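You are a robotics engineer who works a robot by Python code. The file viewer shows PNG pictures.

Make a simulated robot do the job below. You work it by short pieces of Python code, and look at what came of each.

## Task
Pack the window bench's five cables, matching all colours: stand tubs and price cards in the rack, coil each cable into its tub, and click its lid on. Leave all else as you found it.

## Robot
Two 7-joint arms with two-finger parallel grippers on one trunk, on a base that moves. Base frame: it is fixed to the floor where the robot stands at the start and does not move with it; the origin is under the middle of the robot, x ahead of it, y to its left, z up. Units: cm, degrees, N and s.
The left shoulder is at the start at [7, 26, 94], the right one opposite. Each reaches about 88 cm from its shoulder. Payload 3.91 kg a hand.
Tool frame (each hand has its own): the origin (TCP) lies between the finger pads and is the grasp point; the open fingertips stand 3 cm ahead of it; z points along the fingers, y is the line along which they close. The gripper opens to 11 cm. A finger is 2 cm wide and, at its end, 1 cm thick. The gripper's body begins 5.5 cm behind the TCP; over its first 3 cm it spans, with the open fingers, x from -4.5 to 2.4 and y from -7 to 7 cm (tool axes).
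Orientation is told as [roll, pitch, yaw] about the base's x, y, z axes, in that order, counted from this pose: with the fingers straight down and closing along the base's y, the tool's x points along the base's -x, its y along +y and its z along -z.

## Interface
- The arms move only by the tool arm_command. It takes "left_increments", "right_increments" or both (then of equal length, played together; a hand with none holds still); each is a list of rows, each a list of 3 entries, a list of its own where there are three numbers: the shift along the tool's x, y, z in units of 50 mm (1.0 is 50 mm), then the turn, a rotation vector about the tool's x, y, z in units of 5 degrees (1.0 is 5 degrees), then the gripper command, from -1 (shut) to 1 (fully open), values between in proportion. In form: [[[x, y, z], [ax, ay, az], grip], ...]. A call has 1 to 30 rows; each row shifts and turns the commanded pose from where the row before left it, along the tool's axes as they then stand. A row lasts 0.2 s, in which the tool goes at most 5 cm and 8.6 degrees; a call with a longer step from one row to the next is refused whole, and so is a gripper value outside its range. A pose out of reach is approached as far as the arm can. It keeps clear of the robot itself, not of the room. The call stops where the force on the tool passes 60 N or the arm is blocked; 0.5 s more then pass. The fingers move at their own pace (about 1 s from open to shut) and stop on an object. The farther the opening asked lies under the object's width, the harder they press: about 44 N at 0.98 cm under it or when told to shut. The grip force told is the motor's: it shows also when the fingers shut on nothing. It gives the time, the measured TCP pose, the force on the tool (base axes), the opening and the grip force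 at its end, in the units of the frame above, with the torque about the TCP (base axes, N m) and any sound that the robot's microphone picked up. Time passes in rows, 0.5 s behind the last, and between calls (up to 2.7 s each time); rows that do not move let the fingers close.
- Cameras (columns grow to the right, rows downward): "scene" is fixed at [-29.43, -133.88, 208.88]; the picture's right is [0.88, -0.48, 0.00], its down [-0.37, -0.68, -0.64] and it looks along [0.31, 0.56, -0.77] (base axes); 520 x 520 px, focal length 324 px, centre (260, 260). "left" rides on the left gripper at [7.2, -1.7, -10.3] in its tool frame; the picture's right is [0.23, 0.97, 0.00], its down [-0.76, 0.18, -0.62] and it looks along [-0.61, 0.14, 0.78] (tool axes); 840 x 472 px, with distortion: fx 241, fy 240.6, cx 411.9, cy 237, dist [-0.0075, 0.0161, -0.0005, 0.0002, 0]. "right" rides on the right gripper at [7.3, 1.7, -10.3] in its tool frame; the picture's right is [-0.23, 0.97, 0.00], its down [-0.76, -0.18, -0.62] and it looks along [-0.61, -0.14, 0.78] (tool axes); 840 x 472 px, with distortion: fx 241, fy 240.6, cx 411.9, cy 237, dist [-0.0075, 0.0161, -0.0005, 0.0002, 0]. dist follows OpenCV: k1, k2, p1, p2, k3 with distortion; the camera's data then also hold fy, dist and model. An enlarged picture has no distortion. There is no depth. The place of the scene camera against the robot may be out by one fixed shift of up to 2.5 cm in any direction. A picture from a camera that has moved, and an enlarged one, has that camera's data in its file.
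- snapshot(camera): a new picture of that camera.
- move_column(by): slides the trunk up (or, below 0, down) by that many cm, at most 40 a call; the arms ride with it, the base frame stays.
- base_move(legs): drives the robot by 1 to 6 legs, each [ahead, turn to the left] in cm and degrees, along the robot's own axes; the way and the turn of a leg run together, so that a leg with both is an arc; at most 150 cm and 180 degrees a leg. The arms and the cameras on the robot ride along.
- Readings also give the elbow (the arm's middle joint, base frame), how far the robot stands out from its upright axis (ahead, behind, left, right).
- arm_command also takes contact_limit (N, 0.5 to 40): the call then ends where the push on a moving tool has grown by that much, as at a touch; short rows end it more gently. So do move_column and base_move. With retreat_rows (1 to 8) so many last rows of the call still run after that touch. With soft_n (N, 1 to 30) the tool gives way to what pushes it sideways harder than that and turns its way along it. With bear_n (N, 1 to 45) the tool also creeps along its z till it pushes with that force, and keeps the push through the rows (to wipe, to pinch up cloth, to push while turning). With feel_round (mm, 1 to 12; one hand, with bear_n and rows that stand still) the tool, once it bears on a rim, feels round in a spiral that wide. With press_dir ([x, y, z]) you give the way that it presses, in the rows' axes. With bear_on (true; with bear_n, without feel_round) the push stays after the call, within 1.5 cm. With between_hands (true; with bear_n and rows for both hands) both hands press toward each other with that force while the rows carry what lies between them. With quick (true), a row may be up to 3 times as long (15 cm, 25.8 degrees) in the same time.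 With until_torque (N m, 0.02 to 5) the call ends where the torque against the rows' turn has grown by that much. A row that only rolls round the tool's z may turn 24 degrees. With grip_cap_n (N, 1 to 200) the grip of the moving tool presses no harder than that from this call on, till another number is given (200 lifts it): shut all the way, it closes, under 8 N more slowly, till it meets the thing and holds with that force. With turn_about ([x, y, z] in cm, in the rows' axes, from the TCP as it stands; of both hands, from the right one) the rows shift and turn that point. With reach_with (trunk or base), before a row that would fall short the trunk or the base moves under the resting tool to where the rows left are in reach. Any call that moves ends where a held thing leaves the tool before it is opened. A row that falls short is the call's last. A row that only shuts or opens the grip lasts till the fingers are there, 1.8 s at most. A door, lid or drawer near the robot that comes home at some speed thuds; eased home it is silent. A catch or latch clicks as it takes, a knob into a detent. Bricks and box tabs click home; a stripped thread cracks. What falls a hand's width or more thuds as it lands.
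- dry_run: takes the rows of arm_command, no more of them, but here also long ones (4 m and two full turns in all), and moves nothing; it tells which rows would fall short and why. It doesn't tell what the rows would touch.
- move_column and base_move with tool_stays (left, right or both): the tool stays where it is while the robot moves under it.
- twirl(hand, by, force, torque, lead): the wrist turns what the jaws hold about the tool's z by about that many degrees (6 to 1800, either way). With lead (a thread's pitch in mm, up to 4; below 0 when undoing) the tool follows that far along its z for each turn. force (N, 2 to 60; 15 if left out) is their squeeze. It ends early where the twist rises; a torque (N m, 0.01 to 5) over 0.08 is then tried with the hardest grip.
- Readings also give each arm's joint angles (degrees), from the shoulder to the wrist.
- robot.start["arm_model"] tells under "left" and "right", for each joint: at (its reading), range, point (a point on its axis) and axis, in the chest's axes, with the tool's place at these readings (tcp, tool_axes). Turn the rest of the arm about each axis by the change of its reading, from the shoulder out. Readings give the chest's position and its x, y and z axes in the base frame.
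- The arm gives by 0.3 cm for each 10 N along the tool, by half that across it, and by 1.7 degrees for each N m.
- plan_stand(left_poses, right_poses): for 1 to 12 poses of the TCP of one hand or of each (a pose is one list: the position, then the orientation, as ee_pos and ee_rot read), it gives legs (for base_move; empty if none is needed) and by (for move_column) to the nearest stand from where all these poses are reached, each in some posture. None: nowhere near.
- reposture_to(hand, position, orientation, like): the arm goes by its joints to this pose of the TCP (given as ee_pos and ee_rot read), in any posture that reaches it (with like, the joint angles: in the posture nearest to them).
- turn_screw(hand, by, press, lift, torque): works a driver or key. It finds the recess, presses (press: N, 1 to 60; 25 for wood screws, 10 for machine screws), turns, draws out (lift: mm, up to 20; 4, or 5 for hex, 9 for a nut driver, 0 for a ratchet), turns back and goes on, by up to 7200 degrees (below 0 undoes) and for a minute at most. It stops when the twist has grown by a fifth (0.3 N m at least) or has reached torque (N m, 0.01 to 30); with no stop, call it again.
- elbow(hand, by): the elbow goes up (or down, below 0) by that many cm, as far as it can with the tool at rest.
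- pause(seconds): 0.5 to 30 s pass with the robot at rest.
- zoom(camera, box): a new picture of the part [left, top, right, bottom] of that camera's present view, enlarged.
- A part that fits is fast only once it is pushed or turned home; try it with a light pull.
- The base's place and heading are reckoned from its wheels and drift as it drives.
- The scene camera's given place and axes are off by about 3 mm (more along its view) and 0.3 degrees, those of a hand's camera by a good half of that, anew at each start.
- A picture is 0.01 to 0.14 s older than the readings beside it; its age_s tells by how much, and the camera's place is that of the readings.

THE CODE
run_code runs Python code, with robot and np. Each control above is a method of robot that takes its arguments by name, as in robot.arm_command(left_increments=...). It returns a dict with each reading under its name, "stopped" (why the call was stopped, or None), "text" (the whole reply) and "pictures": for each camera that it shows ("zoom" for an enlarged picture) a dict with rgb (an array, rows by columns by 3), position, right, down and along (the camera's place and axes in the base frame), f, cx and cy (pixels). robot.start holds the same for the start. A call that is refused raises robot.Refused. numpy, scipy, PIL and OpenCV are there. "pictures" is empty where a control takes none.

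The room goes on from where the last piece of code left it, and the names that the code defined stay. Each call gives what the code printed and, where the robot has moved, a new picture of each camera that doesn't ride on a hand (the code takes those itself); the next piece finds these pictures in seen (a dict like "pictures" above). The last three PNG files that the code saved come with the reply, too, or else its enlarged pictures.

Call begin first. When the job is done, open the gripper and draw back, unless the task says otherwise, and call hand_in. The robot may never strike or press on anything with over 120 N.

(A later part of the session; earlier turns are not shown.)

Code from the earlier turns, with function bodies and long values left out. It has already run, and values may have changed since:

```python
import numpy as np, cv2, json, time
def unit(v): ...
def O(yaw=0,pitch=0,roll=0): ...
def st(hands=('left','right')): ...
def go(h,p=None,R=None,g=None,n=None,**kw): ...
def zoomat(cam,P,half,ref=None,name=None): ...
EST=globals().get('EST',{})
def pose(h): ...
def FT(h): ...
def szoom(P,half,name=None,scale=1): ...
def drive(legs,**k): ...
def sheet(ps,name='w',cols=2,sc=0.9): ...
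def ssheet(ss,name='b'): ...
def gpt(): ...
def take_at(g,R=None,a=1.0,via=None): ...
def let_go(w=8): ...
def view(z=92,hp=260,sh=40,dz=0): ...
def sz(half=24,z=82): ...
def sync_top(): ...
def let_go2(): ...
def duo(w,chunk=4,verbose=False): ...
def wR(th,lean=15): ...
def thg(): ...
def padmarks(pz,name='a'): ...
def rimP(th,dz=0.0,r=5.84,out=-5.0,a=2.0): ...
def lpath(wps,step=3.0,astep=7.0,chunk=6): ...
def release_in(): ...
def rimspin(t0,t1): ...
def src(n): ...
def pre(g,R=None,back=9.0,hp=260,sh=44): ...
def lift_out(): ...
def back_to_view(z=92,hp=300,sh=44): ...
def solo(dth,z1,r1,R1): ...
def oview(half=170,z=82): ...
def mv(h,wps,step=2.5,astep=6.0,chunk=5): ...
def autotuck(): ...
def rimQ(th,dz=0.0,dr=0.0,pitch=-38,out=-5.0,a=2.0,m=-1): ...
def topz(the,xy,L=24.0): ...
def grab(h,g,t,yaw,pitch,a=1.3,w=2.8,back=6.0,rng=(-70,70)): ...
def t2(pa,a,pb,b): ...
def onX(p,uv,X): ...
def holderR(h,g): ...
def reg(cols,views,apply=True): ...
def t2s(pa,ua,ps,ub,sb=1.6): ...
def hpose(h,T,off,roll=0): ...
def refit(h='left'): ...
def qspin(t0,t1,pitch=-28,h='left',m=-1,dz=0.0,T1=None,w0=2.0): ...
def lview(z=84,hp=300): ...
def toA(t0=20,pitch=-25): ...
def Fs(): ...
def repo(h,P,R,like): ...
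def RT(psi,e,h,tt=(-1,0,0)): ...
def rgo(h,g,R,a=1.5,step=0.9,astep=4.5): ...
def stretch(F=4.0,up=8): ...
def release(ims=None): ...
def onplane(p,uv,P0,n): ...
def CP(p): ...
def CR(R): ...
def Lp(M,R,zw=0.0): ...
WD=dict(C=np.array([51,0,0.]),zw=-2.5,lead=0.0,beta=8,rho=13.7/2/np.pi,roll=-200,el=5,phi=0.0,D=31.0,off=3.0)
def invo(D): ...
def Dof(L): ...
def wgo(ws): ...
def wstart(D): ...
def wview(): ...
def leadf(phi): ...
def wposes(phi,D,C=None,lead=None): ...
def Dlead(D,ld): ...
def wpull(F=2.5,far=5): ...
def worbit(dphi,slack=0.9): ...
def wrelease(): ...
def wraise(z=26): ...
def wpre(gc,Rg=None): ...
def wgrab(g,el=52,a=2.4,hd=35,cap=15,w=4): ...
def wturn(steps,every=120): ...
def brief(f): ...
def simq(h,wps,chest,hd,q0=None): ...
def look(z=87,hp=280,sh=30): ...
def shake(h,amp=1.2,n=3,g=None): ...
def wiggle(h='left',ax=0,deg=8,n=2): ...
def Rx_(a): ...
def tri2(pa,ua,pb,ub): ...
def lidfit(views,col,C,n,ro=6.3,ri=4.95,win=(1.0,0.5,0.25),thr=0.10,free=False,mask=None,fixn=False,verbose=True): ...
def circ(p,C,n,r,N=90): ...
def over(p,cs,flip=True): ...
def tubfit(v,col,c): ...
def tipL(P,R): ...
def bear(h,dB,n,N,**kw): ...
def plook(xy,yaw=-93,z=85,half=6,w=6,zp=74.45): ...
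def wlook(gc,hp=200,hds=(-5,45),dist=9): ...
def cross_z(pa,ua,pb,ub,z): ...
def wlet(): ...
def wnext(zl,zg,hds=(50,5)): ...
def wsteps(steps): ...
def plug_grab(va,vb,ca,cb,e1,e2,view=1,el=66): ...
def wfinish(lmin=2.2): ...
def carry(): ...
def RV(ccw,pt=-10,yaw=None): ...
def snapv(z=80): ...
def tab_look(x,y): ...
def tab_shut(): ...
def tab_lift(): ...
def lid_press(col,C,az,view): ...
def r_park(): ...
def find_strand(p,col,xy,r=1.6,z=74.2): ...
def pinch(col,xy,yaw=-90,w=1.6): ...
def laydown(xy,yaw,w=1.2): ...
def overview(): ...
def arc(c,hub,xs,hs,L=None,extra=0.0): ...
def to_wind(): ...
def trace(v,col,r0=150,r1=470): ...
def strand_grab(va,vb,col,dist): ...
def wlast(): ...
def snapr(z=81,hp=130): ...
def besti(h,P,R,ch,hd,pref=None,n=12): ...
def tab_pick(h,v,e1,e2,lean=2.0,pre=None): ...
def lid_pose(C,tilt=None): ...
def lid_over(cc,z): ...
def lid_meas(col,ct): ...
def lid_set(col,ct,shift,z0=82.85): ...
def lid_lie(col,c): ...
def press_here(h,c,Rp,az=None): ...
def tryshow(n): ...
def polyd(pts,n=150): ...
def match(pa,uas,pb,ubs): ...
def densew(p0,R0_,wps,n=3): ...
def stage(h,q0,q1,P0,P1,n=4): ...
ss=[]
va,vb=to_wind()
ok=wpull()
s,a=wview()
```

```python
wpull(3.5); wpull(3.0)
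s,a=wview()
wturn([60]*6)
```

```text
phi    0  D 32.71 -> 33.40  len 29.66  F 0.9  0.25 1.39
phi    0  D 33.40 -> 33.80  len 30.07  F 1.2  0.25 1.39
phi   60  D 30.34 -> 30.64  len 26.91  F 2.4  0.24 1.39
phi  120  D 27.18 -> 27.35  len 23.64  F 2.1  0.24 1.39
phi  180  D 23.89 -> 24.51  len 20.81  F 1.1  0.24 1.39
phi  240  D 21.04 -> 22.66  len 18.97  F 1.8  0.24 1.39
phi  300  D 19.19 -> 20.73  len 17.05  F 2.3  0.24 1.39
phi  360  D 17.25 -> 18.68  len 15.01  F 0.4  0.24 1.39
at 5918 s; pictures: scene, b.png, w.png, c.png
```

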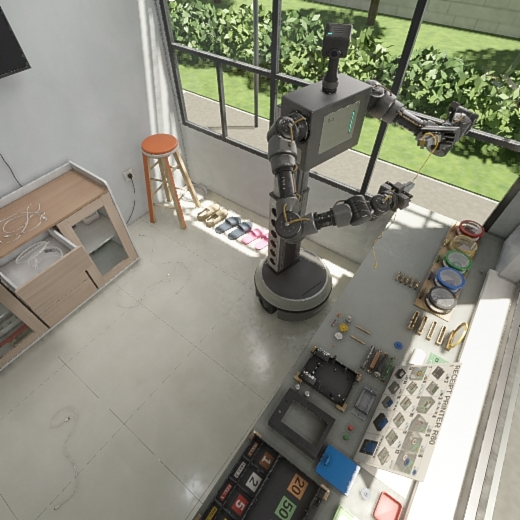

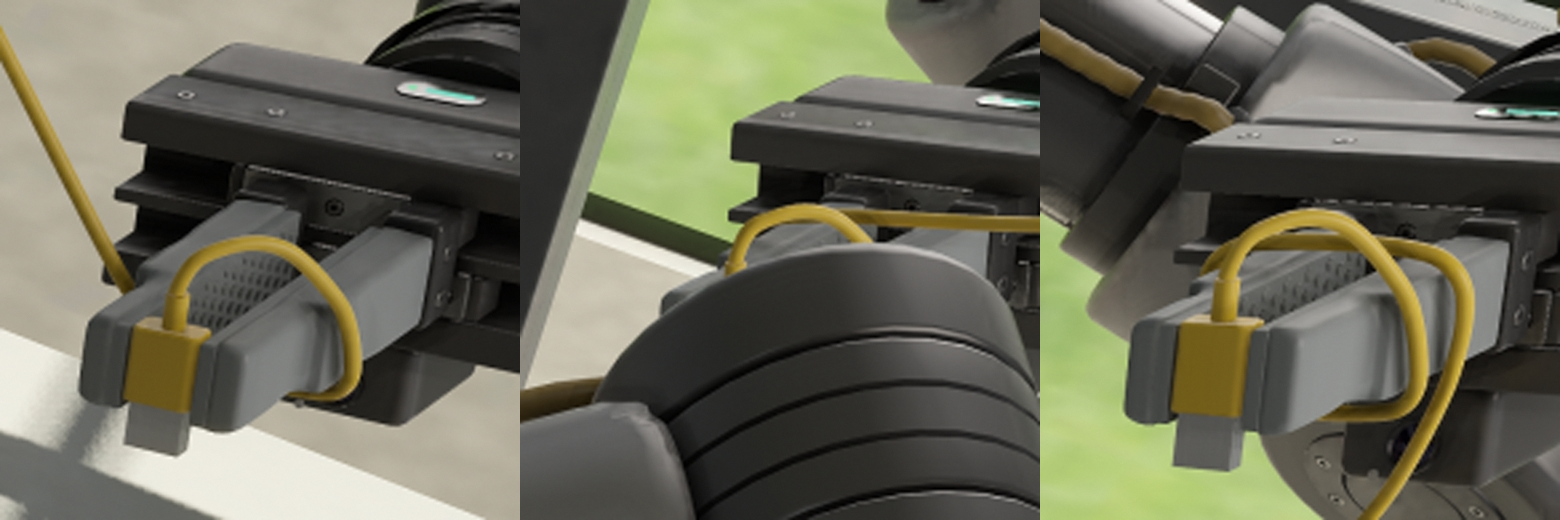

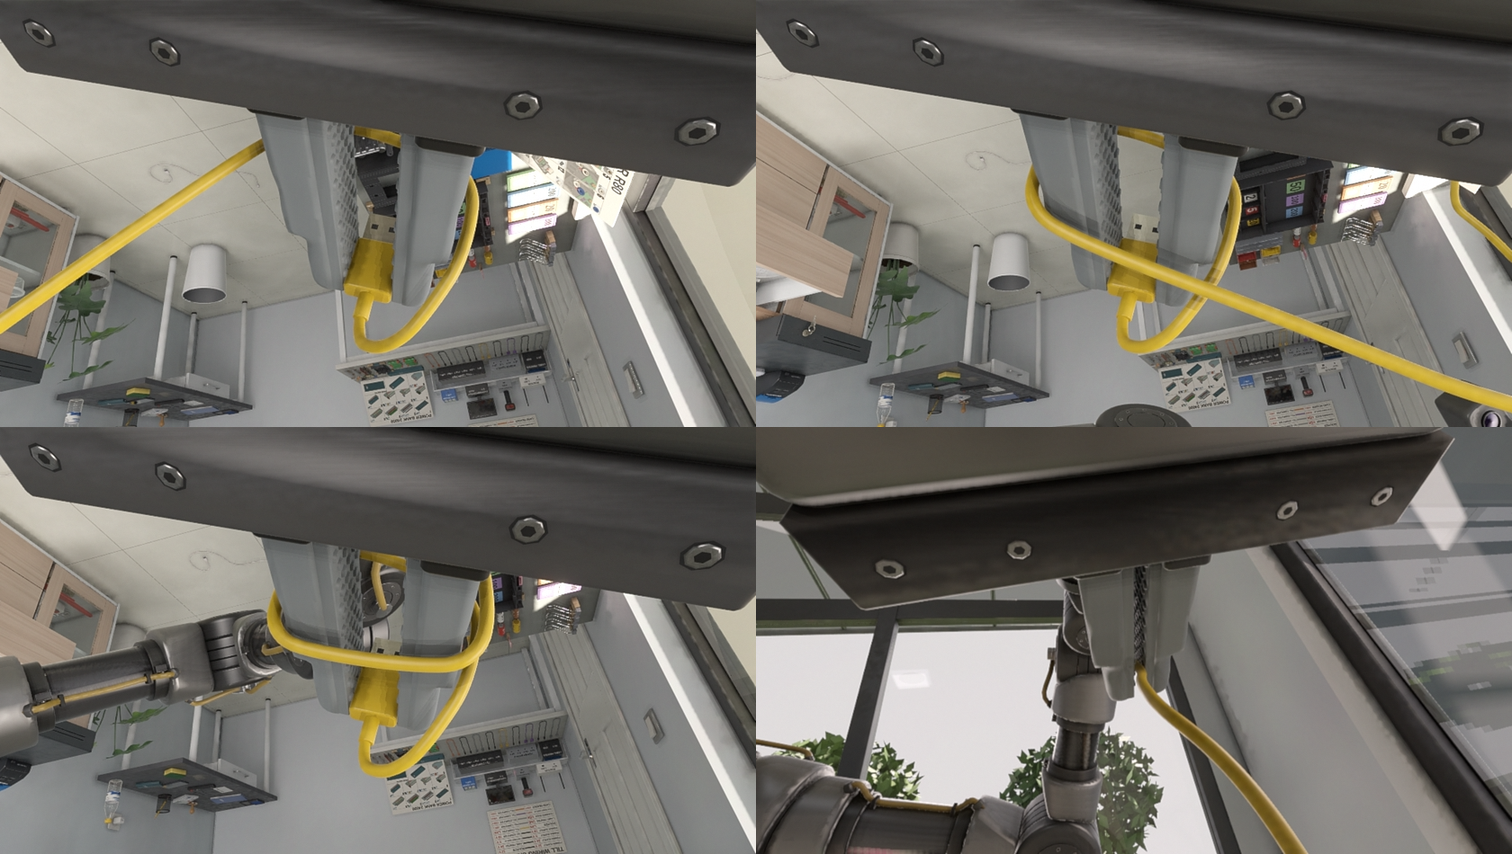

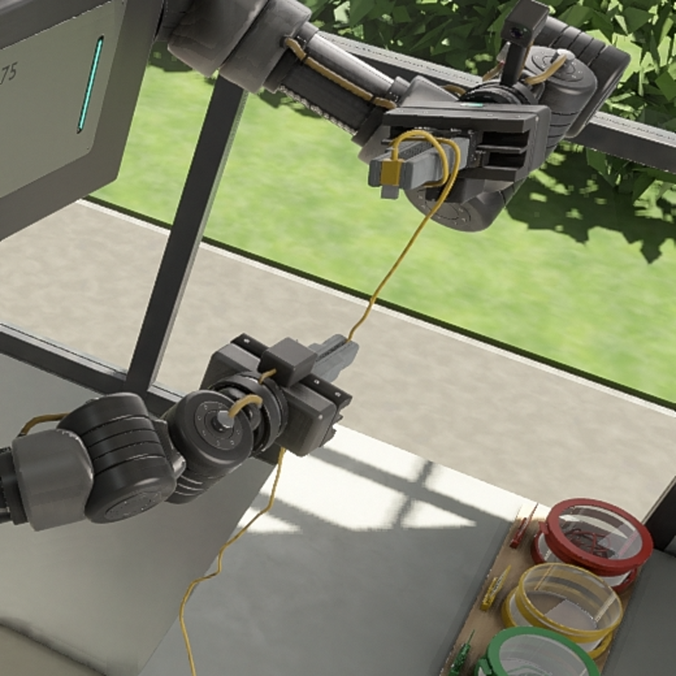

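```python
WD.update(lead=-2.2,over=7.9)
wpull()
wsteps([45,45,25,25])
s1,a1=wview()
WD.update(lead=-1,over=6.7)
wsteps([45,45])
if invo(WD['D'])>4.6: wsteps([45])
wfinish(2.6)
s3,a3=wview()
ssheet([s1,s3]); sheet([a1,a3]); print(WD)
```

```text
phi  360  D 18.68 -> 19.01  len 15.34  F 1.9  0.24 1.39
phi  405  D 16.17 -> 16.21  len 12.57  F 1.5  0.24 1.39
phi  450  D 13.36 -> 14.04  len 10.42  F 1.5  0.29 1.39
phi  475  D 12.04 -> 12.24  len 8.66  F 3.1  0.29 1.39
phi  500  D 10.23 -> 11.04  len 7.49  F 0.6  0.29 1.39
phi  545  D 8.13 -> 8.99  len 5.49  F 1.3  0.29 1.39
phi  590  D 6.01 -> 7.46  len 4.03  F 1.9  0.29 1.39
phi  623  D 4.91 -> 6.60  len 3.23  F 1.2  0.29 1.39
phi  638  D 4.91 -> 5.57  len 2.29  F 1.2  0.29 1.39
{'C': array([51.,  0.,  0.]), 'zw': -2.2, 'lead': -1, 'beta': 4, 'rho': 2.435070629305999, 'roll': -200, 'el': 5, 'phi': np.float64(638.5526595815531), 'D': np.float64(5.573595632621159), 'off': 3.0, 'over': 6.7}
at 5944 s; pictures: scene, b.png, w.png
```

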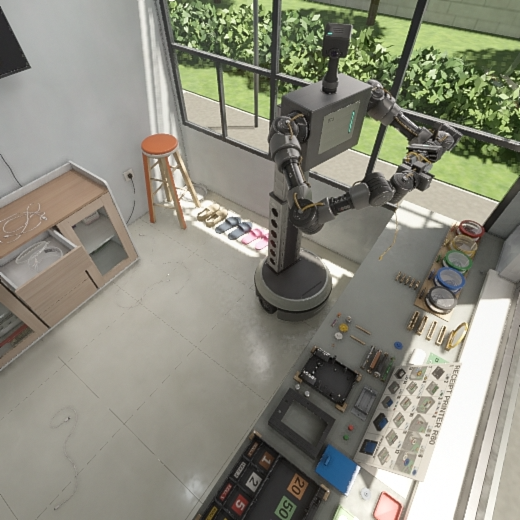

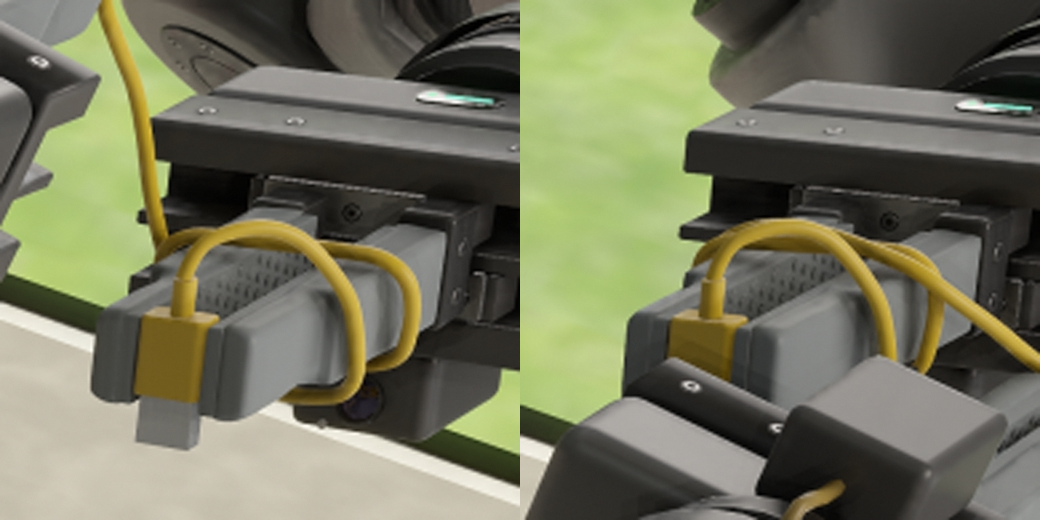

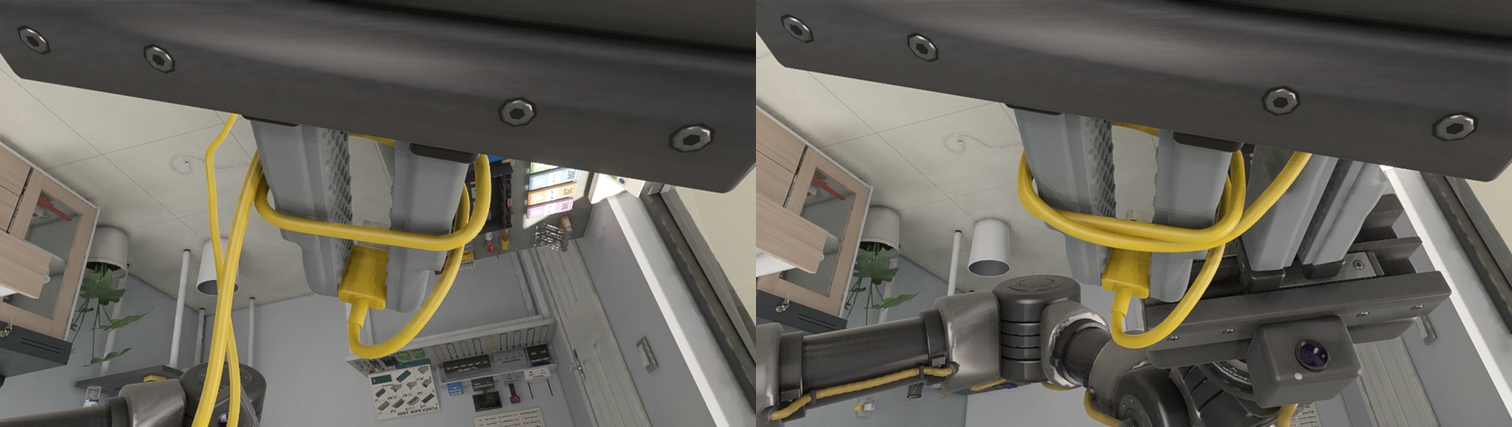

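```python
wlet(); va,vb=wnext(27,-8); st()
```

```text
left B [ 99.32  29.22 169.89] rpy [-128.2   65.4  -39.9] F [ 0.7  0.1 -0.1] T [-0.04 -0.04  0.  ] w 1.39 gf 24.7 q [  87   16  -31   99  -43    0 -105] elb [101.  67. 143.]
right B [ 91.77  33.36 131.75] rpy [-180.   -40.   170.6] F [-0.   0.8 -0.4] T [ 0.    0.01 -0.02] w 5.01 gf 0.2 q [  2  -7 -48 113  26  27 -25] elb [ 55.  23. 105.]
t 5963.2 chest [ 49.03  44.27 142.45] stopped None {}
at 5963 s; pictures: scene, w.png, b.png, a.png
```

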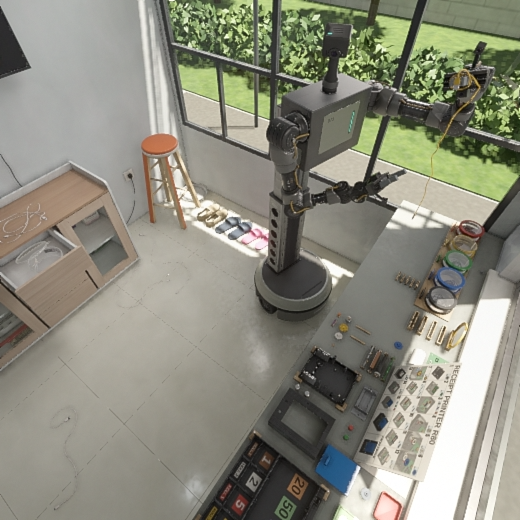

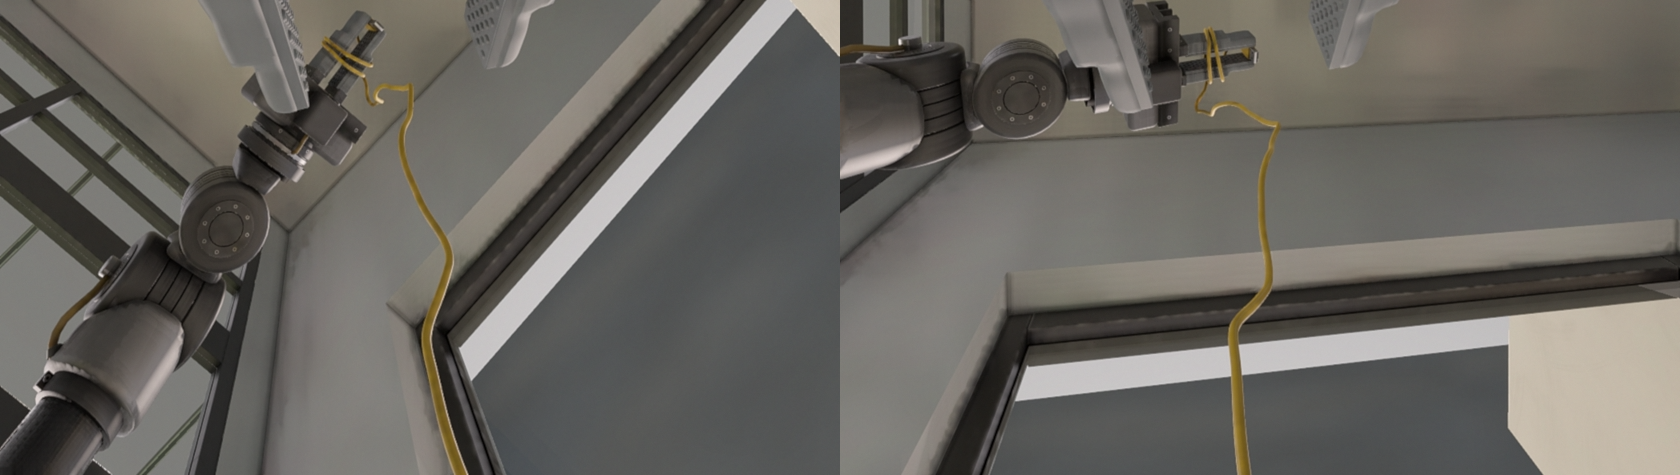

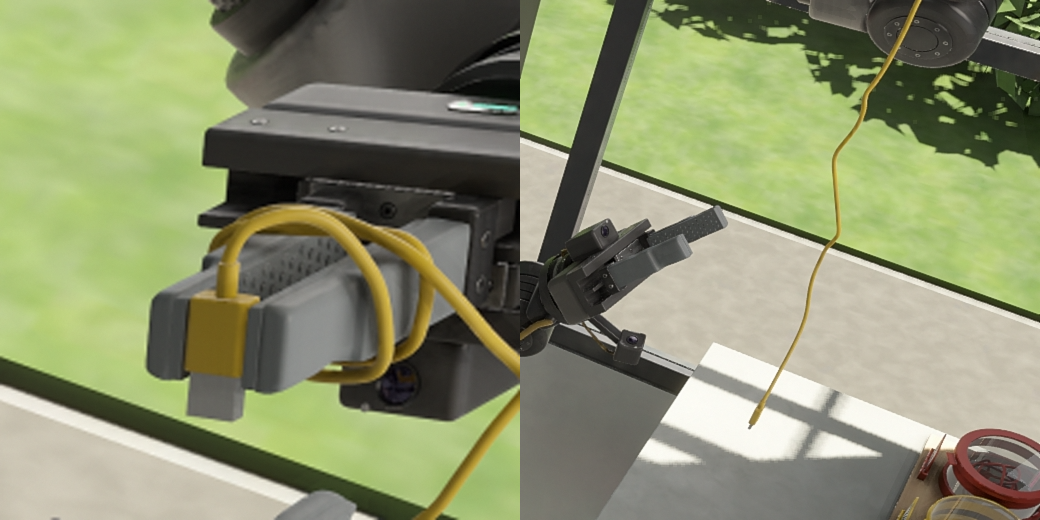

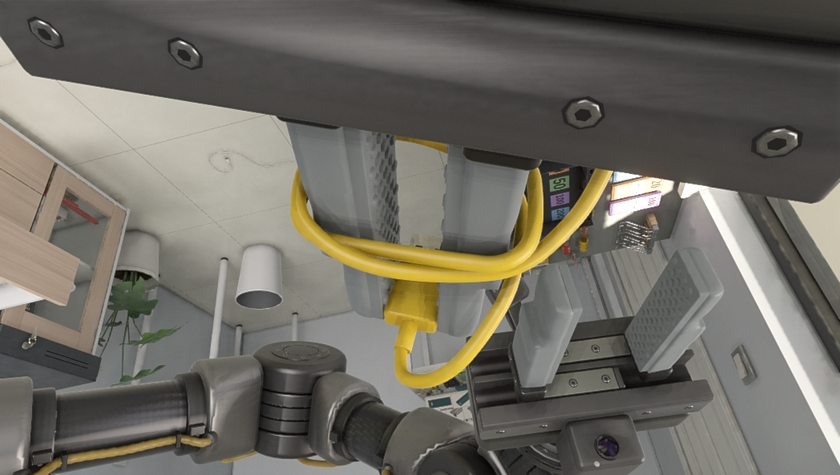

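```python
WD.update(phi=720,lead=-1.8,over=8.4)
ok=strand_grab(va,vb,'yellow',31); print(ok)
assert ok
wstart(30); ok=wpull()
ok=wpull(3.0)
wturn([60]*6)
```

```text
[array([102.97,  30.82, 140.32]), array([103.42,  30.92, 139.32]), array([103.53,  31.38, 138.32]), array([103.32,  31.95, 137.32])]
right B [102.41  31.26 136.82] rpy [ 179.8  -35.  -174.2] F [ 0.1 -0.9 -0.2] T [-0.02  0.    0.01] w 0.26 gf 21.9 q [ 20  -7 -38 100  18  24  -3] elb [ 66.  19. 108.]
t 5969.6 chest [ 49.07  44.28 142.39] stopped None {}
dist 31.3
True
phi  720  D 30.00 -> 34.96  len 31.22  F 1.7  0.26 1.39
phi  720  D 34.96 -> 35.37  len 31.63  F 2.1  0.26 1.39
phi  780  D 31.91 -> 32.57  len 28.84  F 1.7  0.26 1.39
phi  840  D 29.11 -> 29.75  len 26.02  F 2.6  0.26 1.39
phi  900  D 26.28 -> 26.87  len 23.16  F 1.7  0.26 1.39
phi  960  D 23.41 -> 24.25  len 20.55  F 2.4  0.26 1.39
phi 1020  D 20.78 -> 21.41  len 17.72  F 2.8  0.26 1.39
phi 1080  D 17.93 -> 18.97  len 15.30  F 1.3  0.26 1.39
at 6012 s; pictures: scene, b.png, w.png, c.png
```

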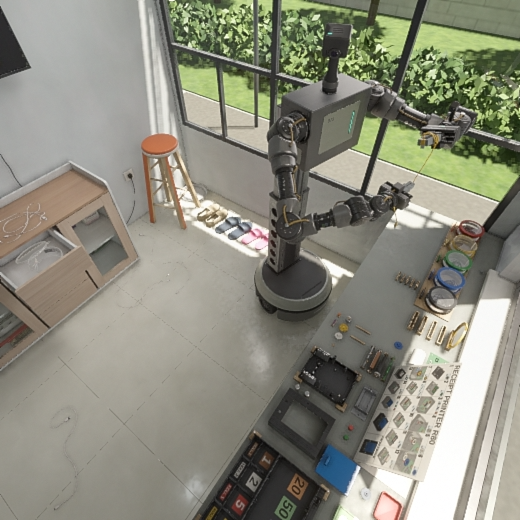

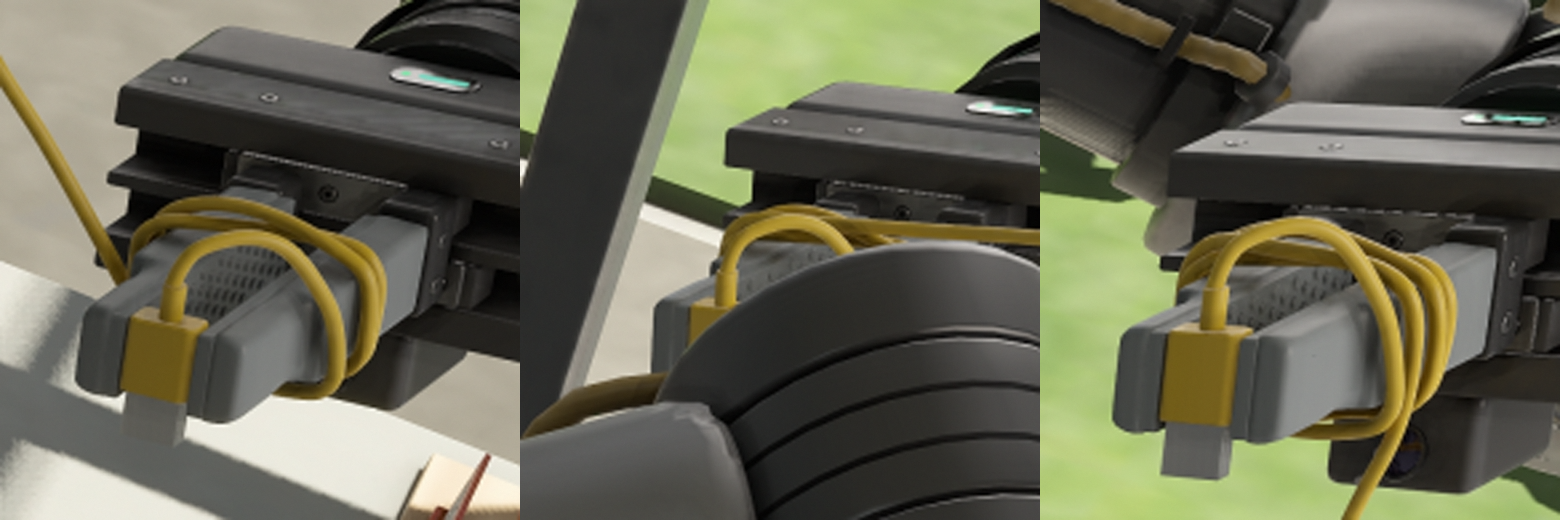

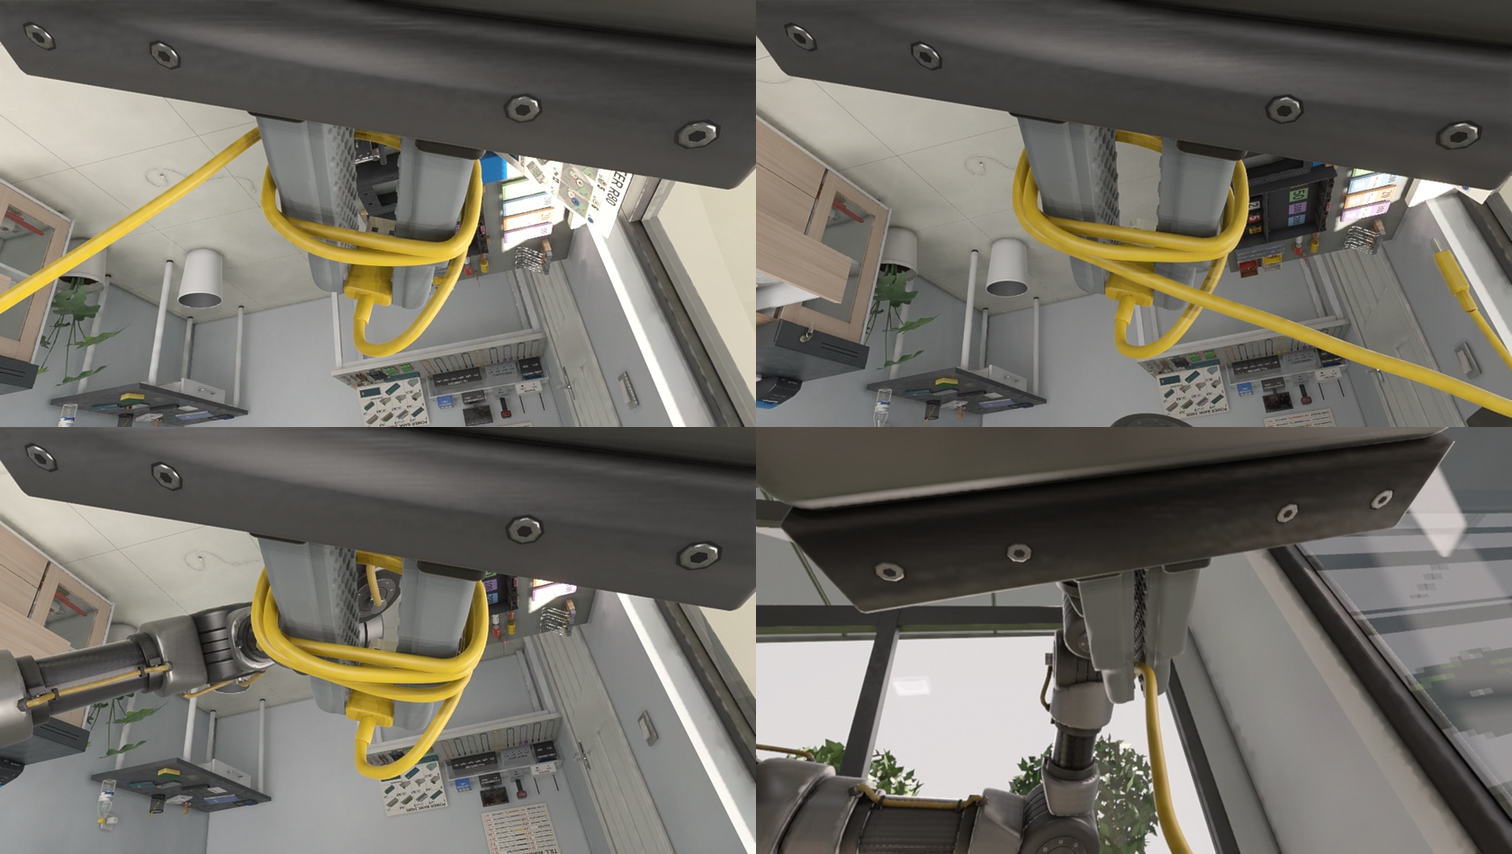

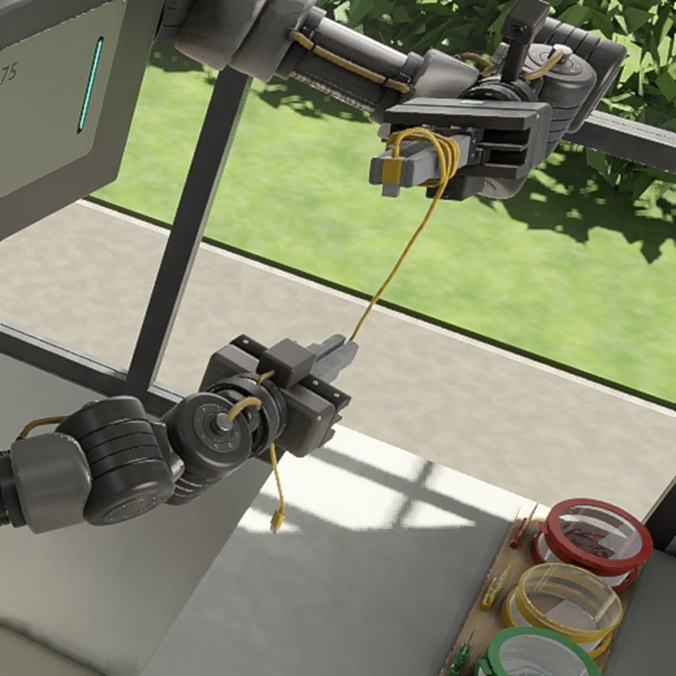

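```python
WD.update(lead=-2.7,over=7.9)
wsteps([45,45,25,25])
s1,a1=wview()
WD.update(lead=-1,over=6.0)
wsteps([45,45])
s2,a2=wview()
if invo(WD['D'])>4.6: wsteps([45])
wfinish(2.6)
s3,a3=wview()
ssheet([s1,s2,s3]); sheet([a1,a2,a3,zoomat('right',pose('right')[0],260)]); print(WD)
```

```text
phi 1125  D 16.13 -> 16.93  len 13.28  F 1.6  0.26 1.39
phi 1170  D 14.08 -> 14.88  len 11.25  F 1.8  0.26 1.39
phi 1195  D 12.88 -> 13.94  len 10.33  F 2.8  0.26 1.39
phi 1220  D 11.94 -> 12.68  len 9.09  F 1.6  0.26 1.39
phi 1265  D 9.80 -> 10.45  len 6.91  F 2.0  0.26 1.39
phi 1310  D 7.53 -> 8.77  len 5.28  F 0.6  0.26 1.39
Traceback (most recent call last):
  File "code647", line 8, in <module>
    if invo(WD['D'])>4.6: wsteps([45])
                          ~~~~~~^^^^^^
  File "code487", line 3, in wsteps
    worbit(d_)
    ~~~~~~^^^^
  File "code412", line 10, in worbit
    wgo(ws); WD['phi']+=dphi; WD['D']=D
    ~~~^^^^
  File "code408", line 16, in wgo
    if F>9: raise Unsafe('tension %.1f'%F)
            ^^^^^^^^^^^^^^^^^^^^^^^^^^^^^^
Unsafe: tension 10.5
at 6034 s; pictures: scene, 9300_zoom.png, 9307_zoom.png, 9309_zoom.png
```

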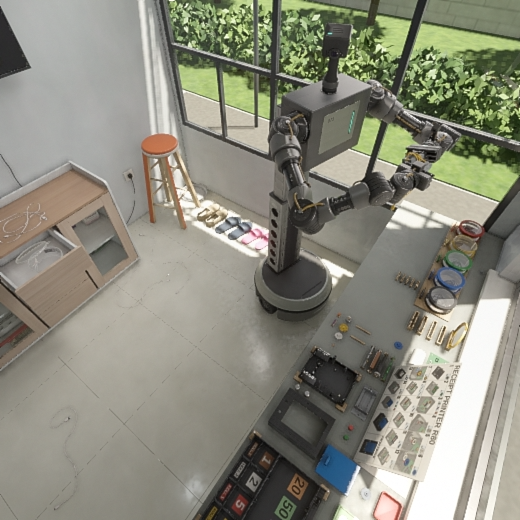

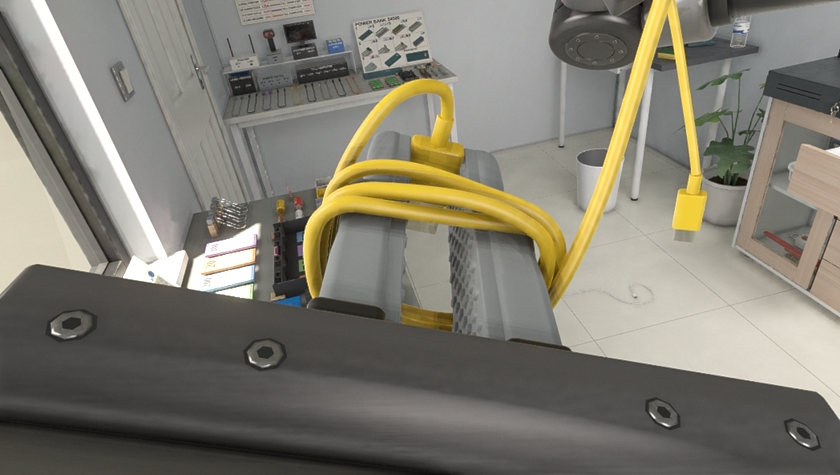

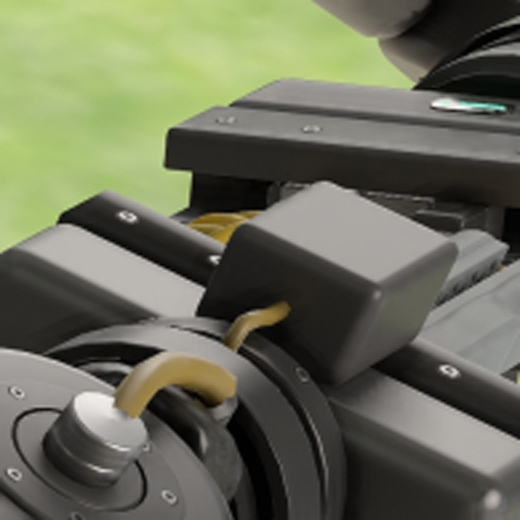

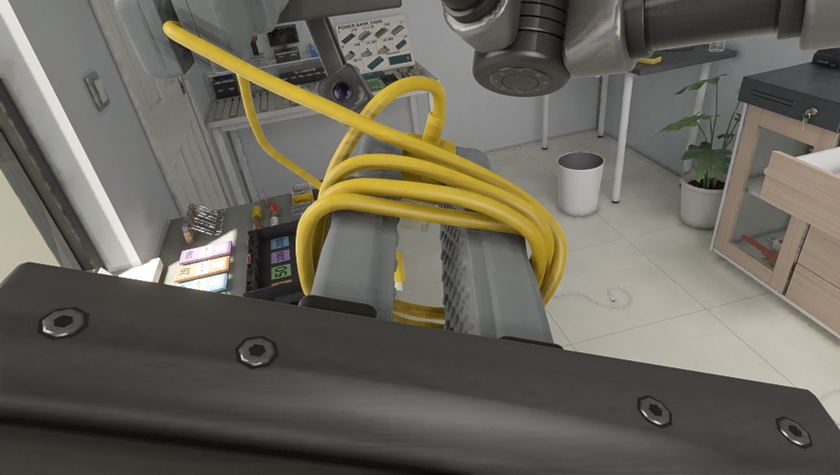

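```python
st(); s,a=wview(); pl,RL_=pose('left'); pr,RR_=pose('right')
print('R tip in L',RL_.T@(pr+3*RR_[:,2]-pl), 'F in L',RL_.T@FT('right')[0])
ssheet([s]); sheet([a,zoomat('right',pr+3*RR_[:,2],200)],sc=1)
```

```text
left B [ 95.14  29.86 142.77] rpy [-104.5   69.6  -27.8] F [ 6.4  4.8 -4.6] T [-0.05  0.26  0.1 ] w 1.39 gf 24.8 q [  62   28  -47  115  -32    9 -120] elb [ 97.  75. 128.]
right B [100.76  28.5  142.3 ] rpy [ -0.7 -85.4  80.5] F [-7.1 -5.6  5.5] T [0.2  0.05 0.24] w 0.24 gf 22.4 q [ 70  30 -45  99 -48  27  73] elb [ 77.  -8. 133.]
t 6033.4 chest [ 49.09  44.3  142.35] stopped None {}
R tip in L [-2.3 -5.1 -3.1] F in L [6.43 3.53 7.58]
at 6035 s; pictures: b.png, w.png
```

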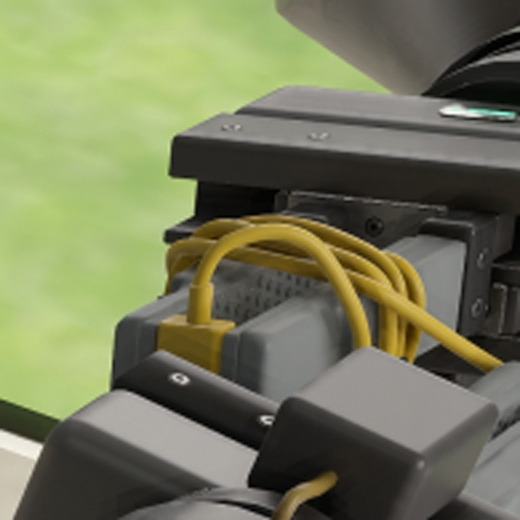

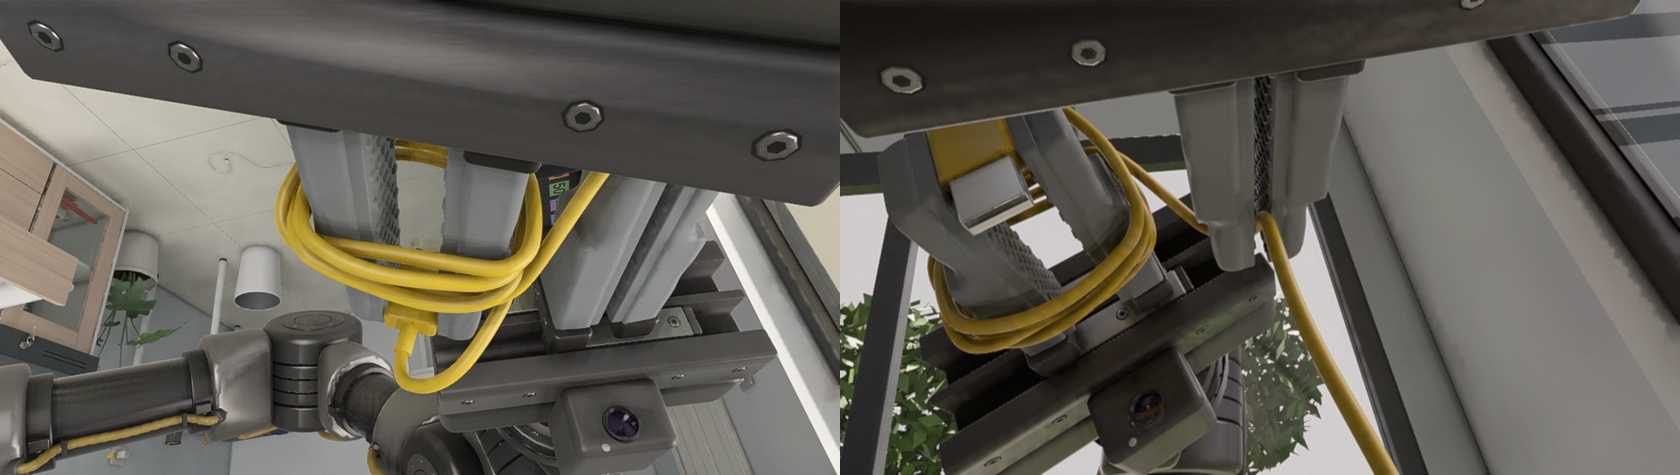

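```python
u=unit(FT('right')[0]); pr,RR_=pose('right'); EST.clear()
go('right',pr+0.9*u,RR_,step=0.5,quiet=True,check=False); EST.clear(); print(FT('right')[0])
wlet(); va,vb=wnext(17,-7); st()
```

```text
[-1.09 -0.79  0.7 ]
left B [ 99.25  29.1  159.94] rpy [-128.2   65.2  -39.9] F [-0.5  0.5 -0.8] T [-0.   -0.01 -0.03] w 1.39 gf 24.9 q [  76   22  -40  108  -31    0 -110] elb [101.  70. 136.]
right B [ 91.76  33.4  132.7 ] rpy [180.  -39.9 170.5] F [ 0.4  0.4 -0.8] T [-0.01 -0.02 -0.01] w 5.05 gf 0.0 q [  4  -6 -50 114  29  26 -25] elb [ 56.  22. 105.]
t 6054.0 chest [ 49.01  44.28 142.37] stopped None {}
at 6054 s; pictures: scene, w.png, b.png, a.png
```

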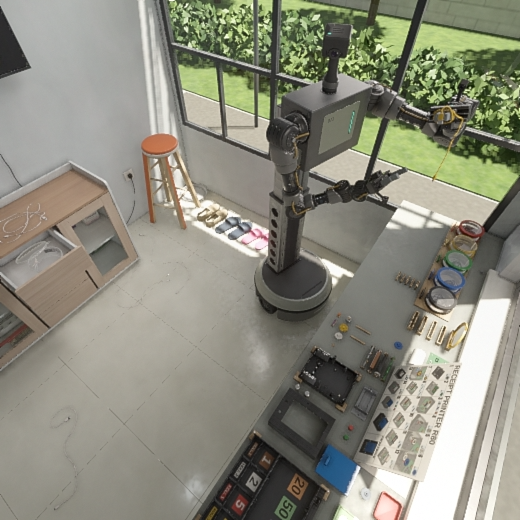

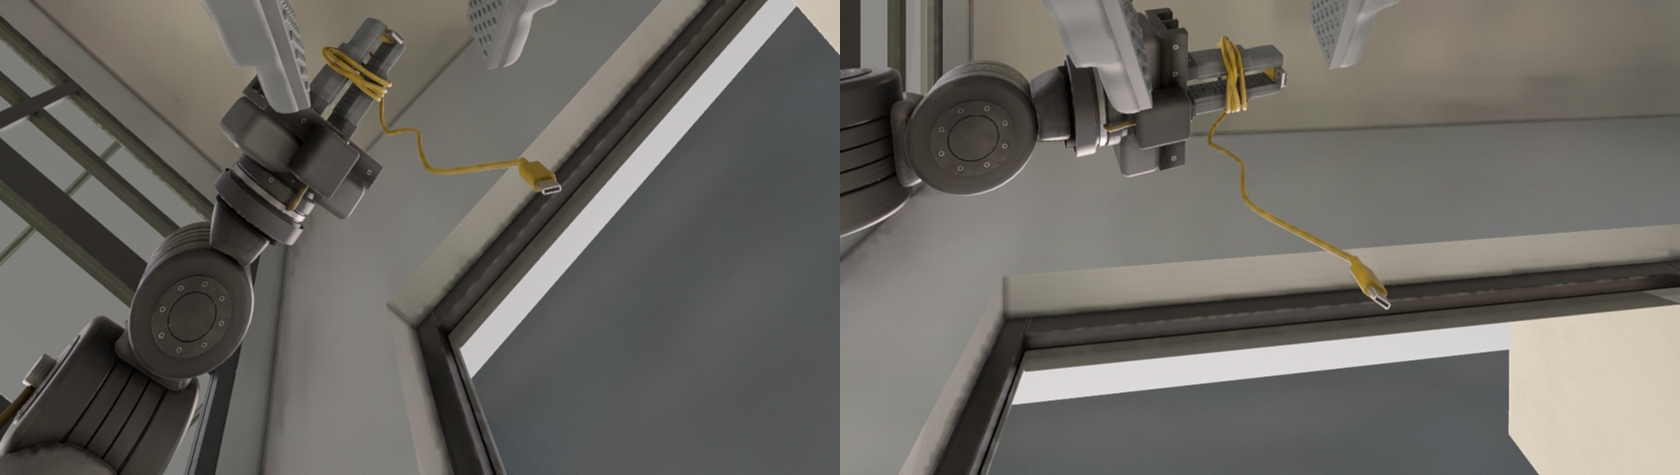

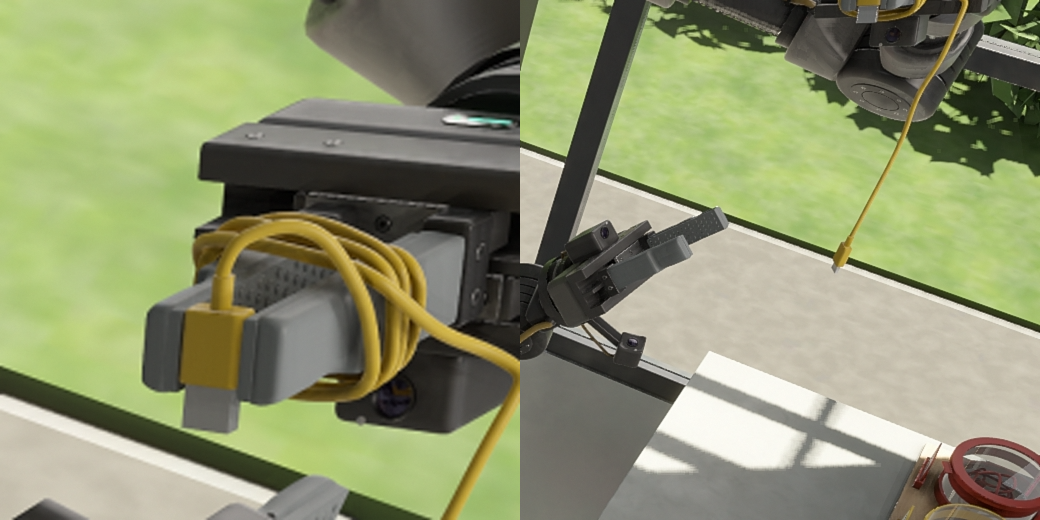

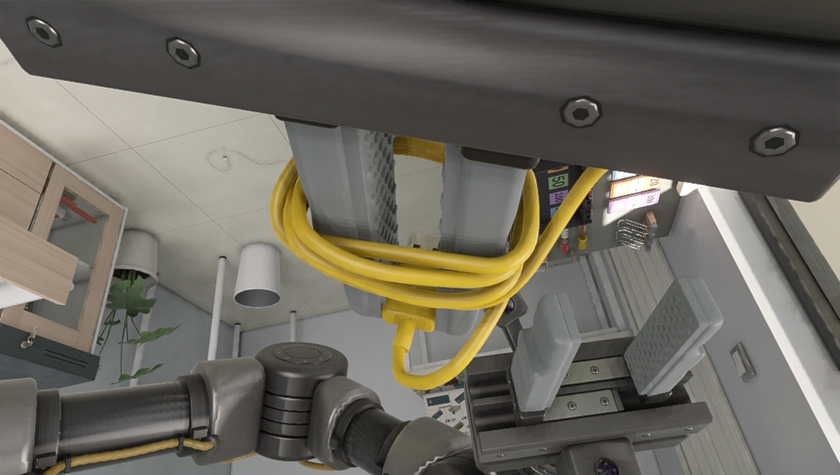

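```python
g=plug_grab(va,vb,(537,174),(528,283),(532,296),(549,307))
sheet([zoomat('right',g,150)],cols=1,sc=1); ssheet([szoom(g,25)])
```

```text
[105.13  26.12 141.57] 0.17 width dir -39 hd 50.726827930690234
right B [104.73  25.89 140.41] rpy [-179.9  -23.8 -143.6] F [-0.4 -0.3  0.3] T [-0.01  0.    0.01] w 0.99 gf 21.5 q [ 33   2 -35  90  12  40  36] elb [ 72.  11. 112.]
t 6061.9 chest [ 49.1   44.36 142.43] stopped None {}
dist 19.4
at 6062 s; pictures: scene, w.png, b.png
```

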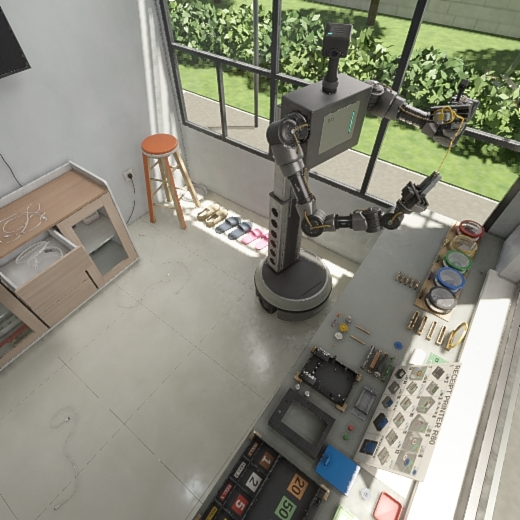

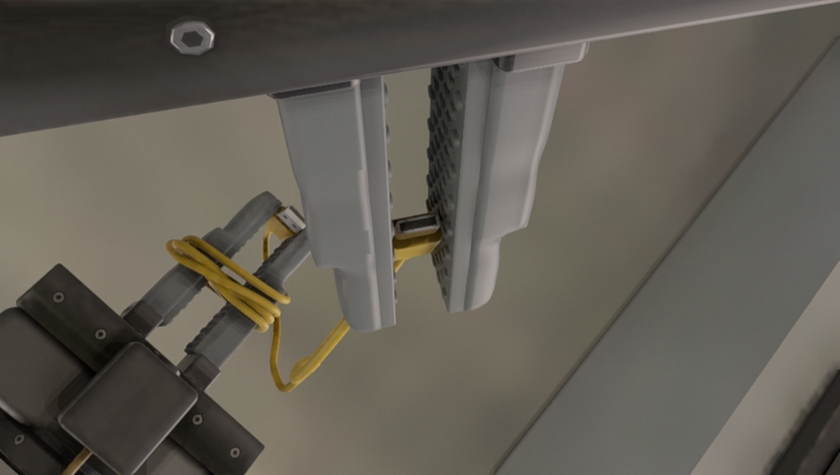

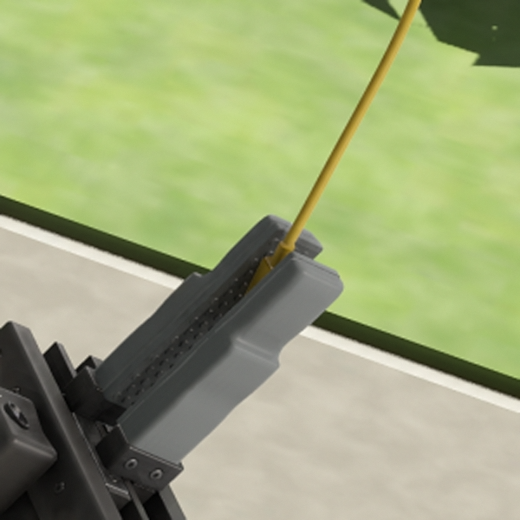

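```python
WD.update(phi=1440,lead=-2.4,over=5.6,zw=-2.0)
pl,RL_=pose('left'); p_,R_=pose('right')
Dn=np.linalg.norm(p_+3*R_[:,2]-pl-WD['zw']*RL_[:,2]); print(Dn)
wstart(Dn-1.0); assert wpull(); wpull(3.0)
wsteps([45,45,45]); s1,a1=wview()
WD.update(lead=-0.8,over=4.0)
wsteps([45,45,40]); s2,a2=wview()
ssheet([s1,s2]); sheet([a1,a2]); print(WD)
```

```text
17.991305320381215
phi 1440  D 16.99 -> 20.82  len 17.13  F 2.0  0.99 1.39
phi 1440  D 20.82 -> 21.43  len 17.75  F 3.1  0.99 1.39
phi 1485  D 18.60 -> 18.97  len 15.30  F 3.4  0.99 1.39
phi 1530  D 16.13 -> 16.28  len 12.64  F 3.0  0.99 1.39
phi 1575  D 13.43 -> 13.89  len 10.28  F 4.2  0.99 1.39
phi 1620  D 11.02 -> 11.62  len 8.05  F 3.2  0.99 1.39
phi 1665  D 8.73 -> 9.90  len 6.38  F 2.3  0.99 1.39
phi 1705  D 7.19 -> 8.82  len 5.33  F 0.7  0.99 1.39
{'C': array([51.,  0.,  0.]), 'zw': -2.0, 'lead': -0.8, 'beta': 4, 'rho': 2.435070629305999, 'roll': -200, 'el': 5, 'phi': 1705, 'D': np.float64(8.815117080388177), 'off': 3.0, 'over': 4.0}
at 6090 s; pictures: scene, b.png, w.png
```

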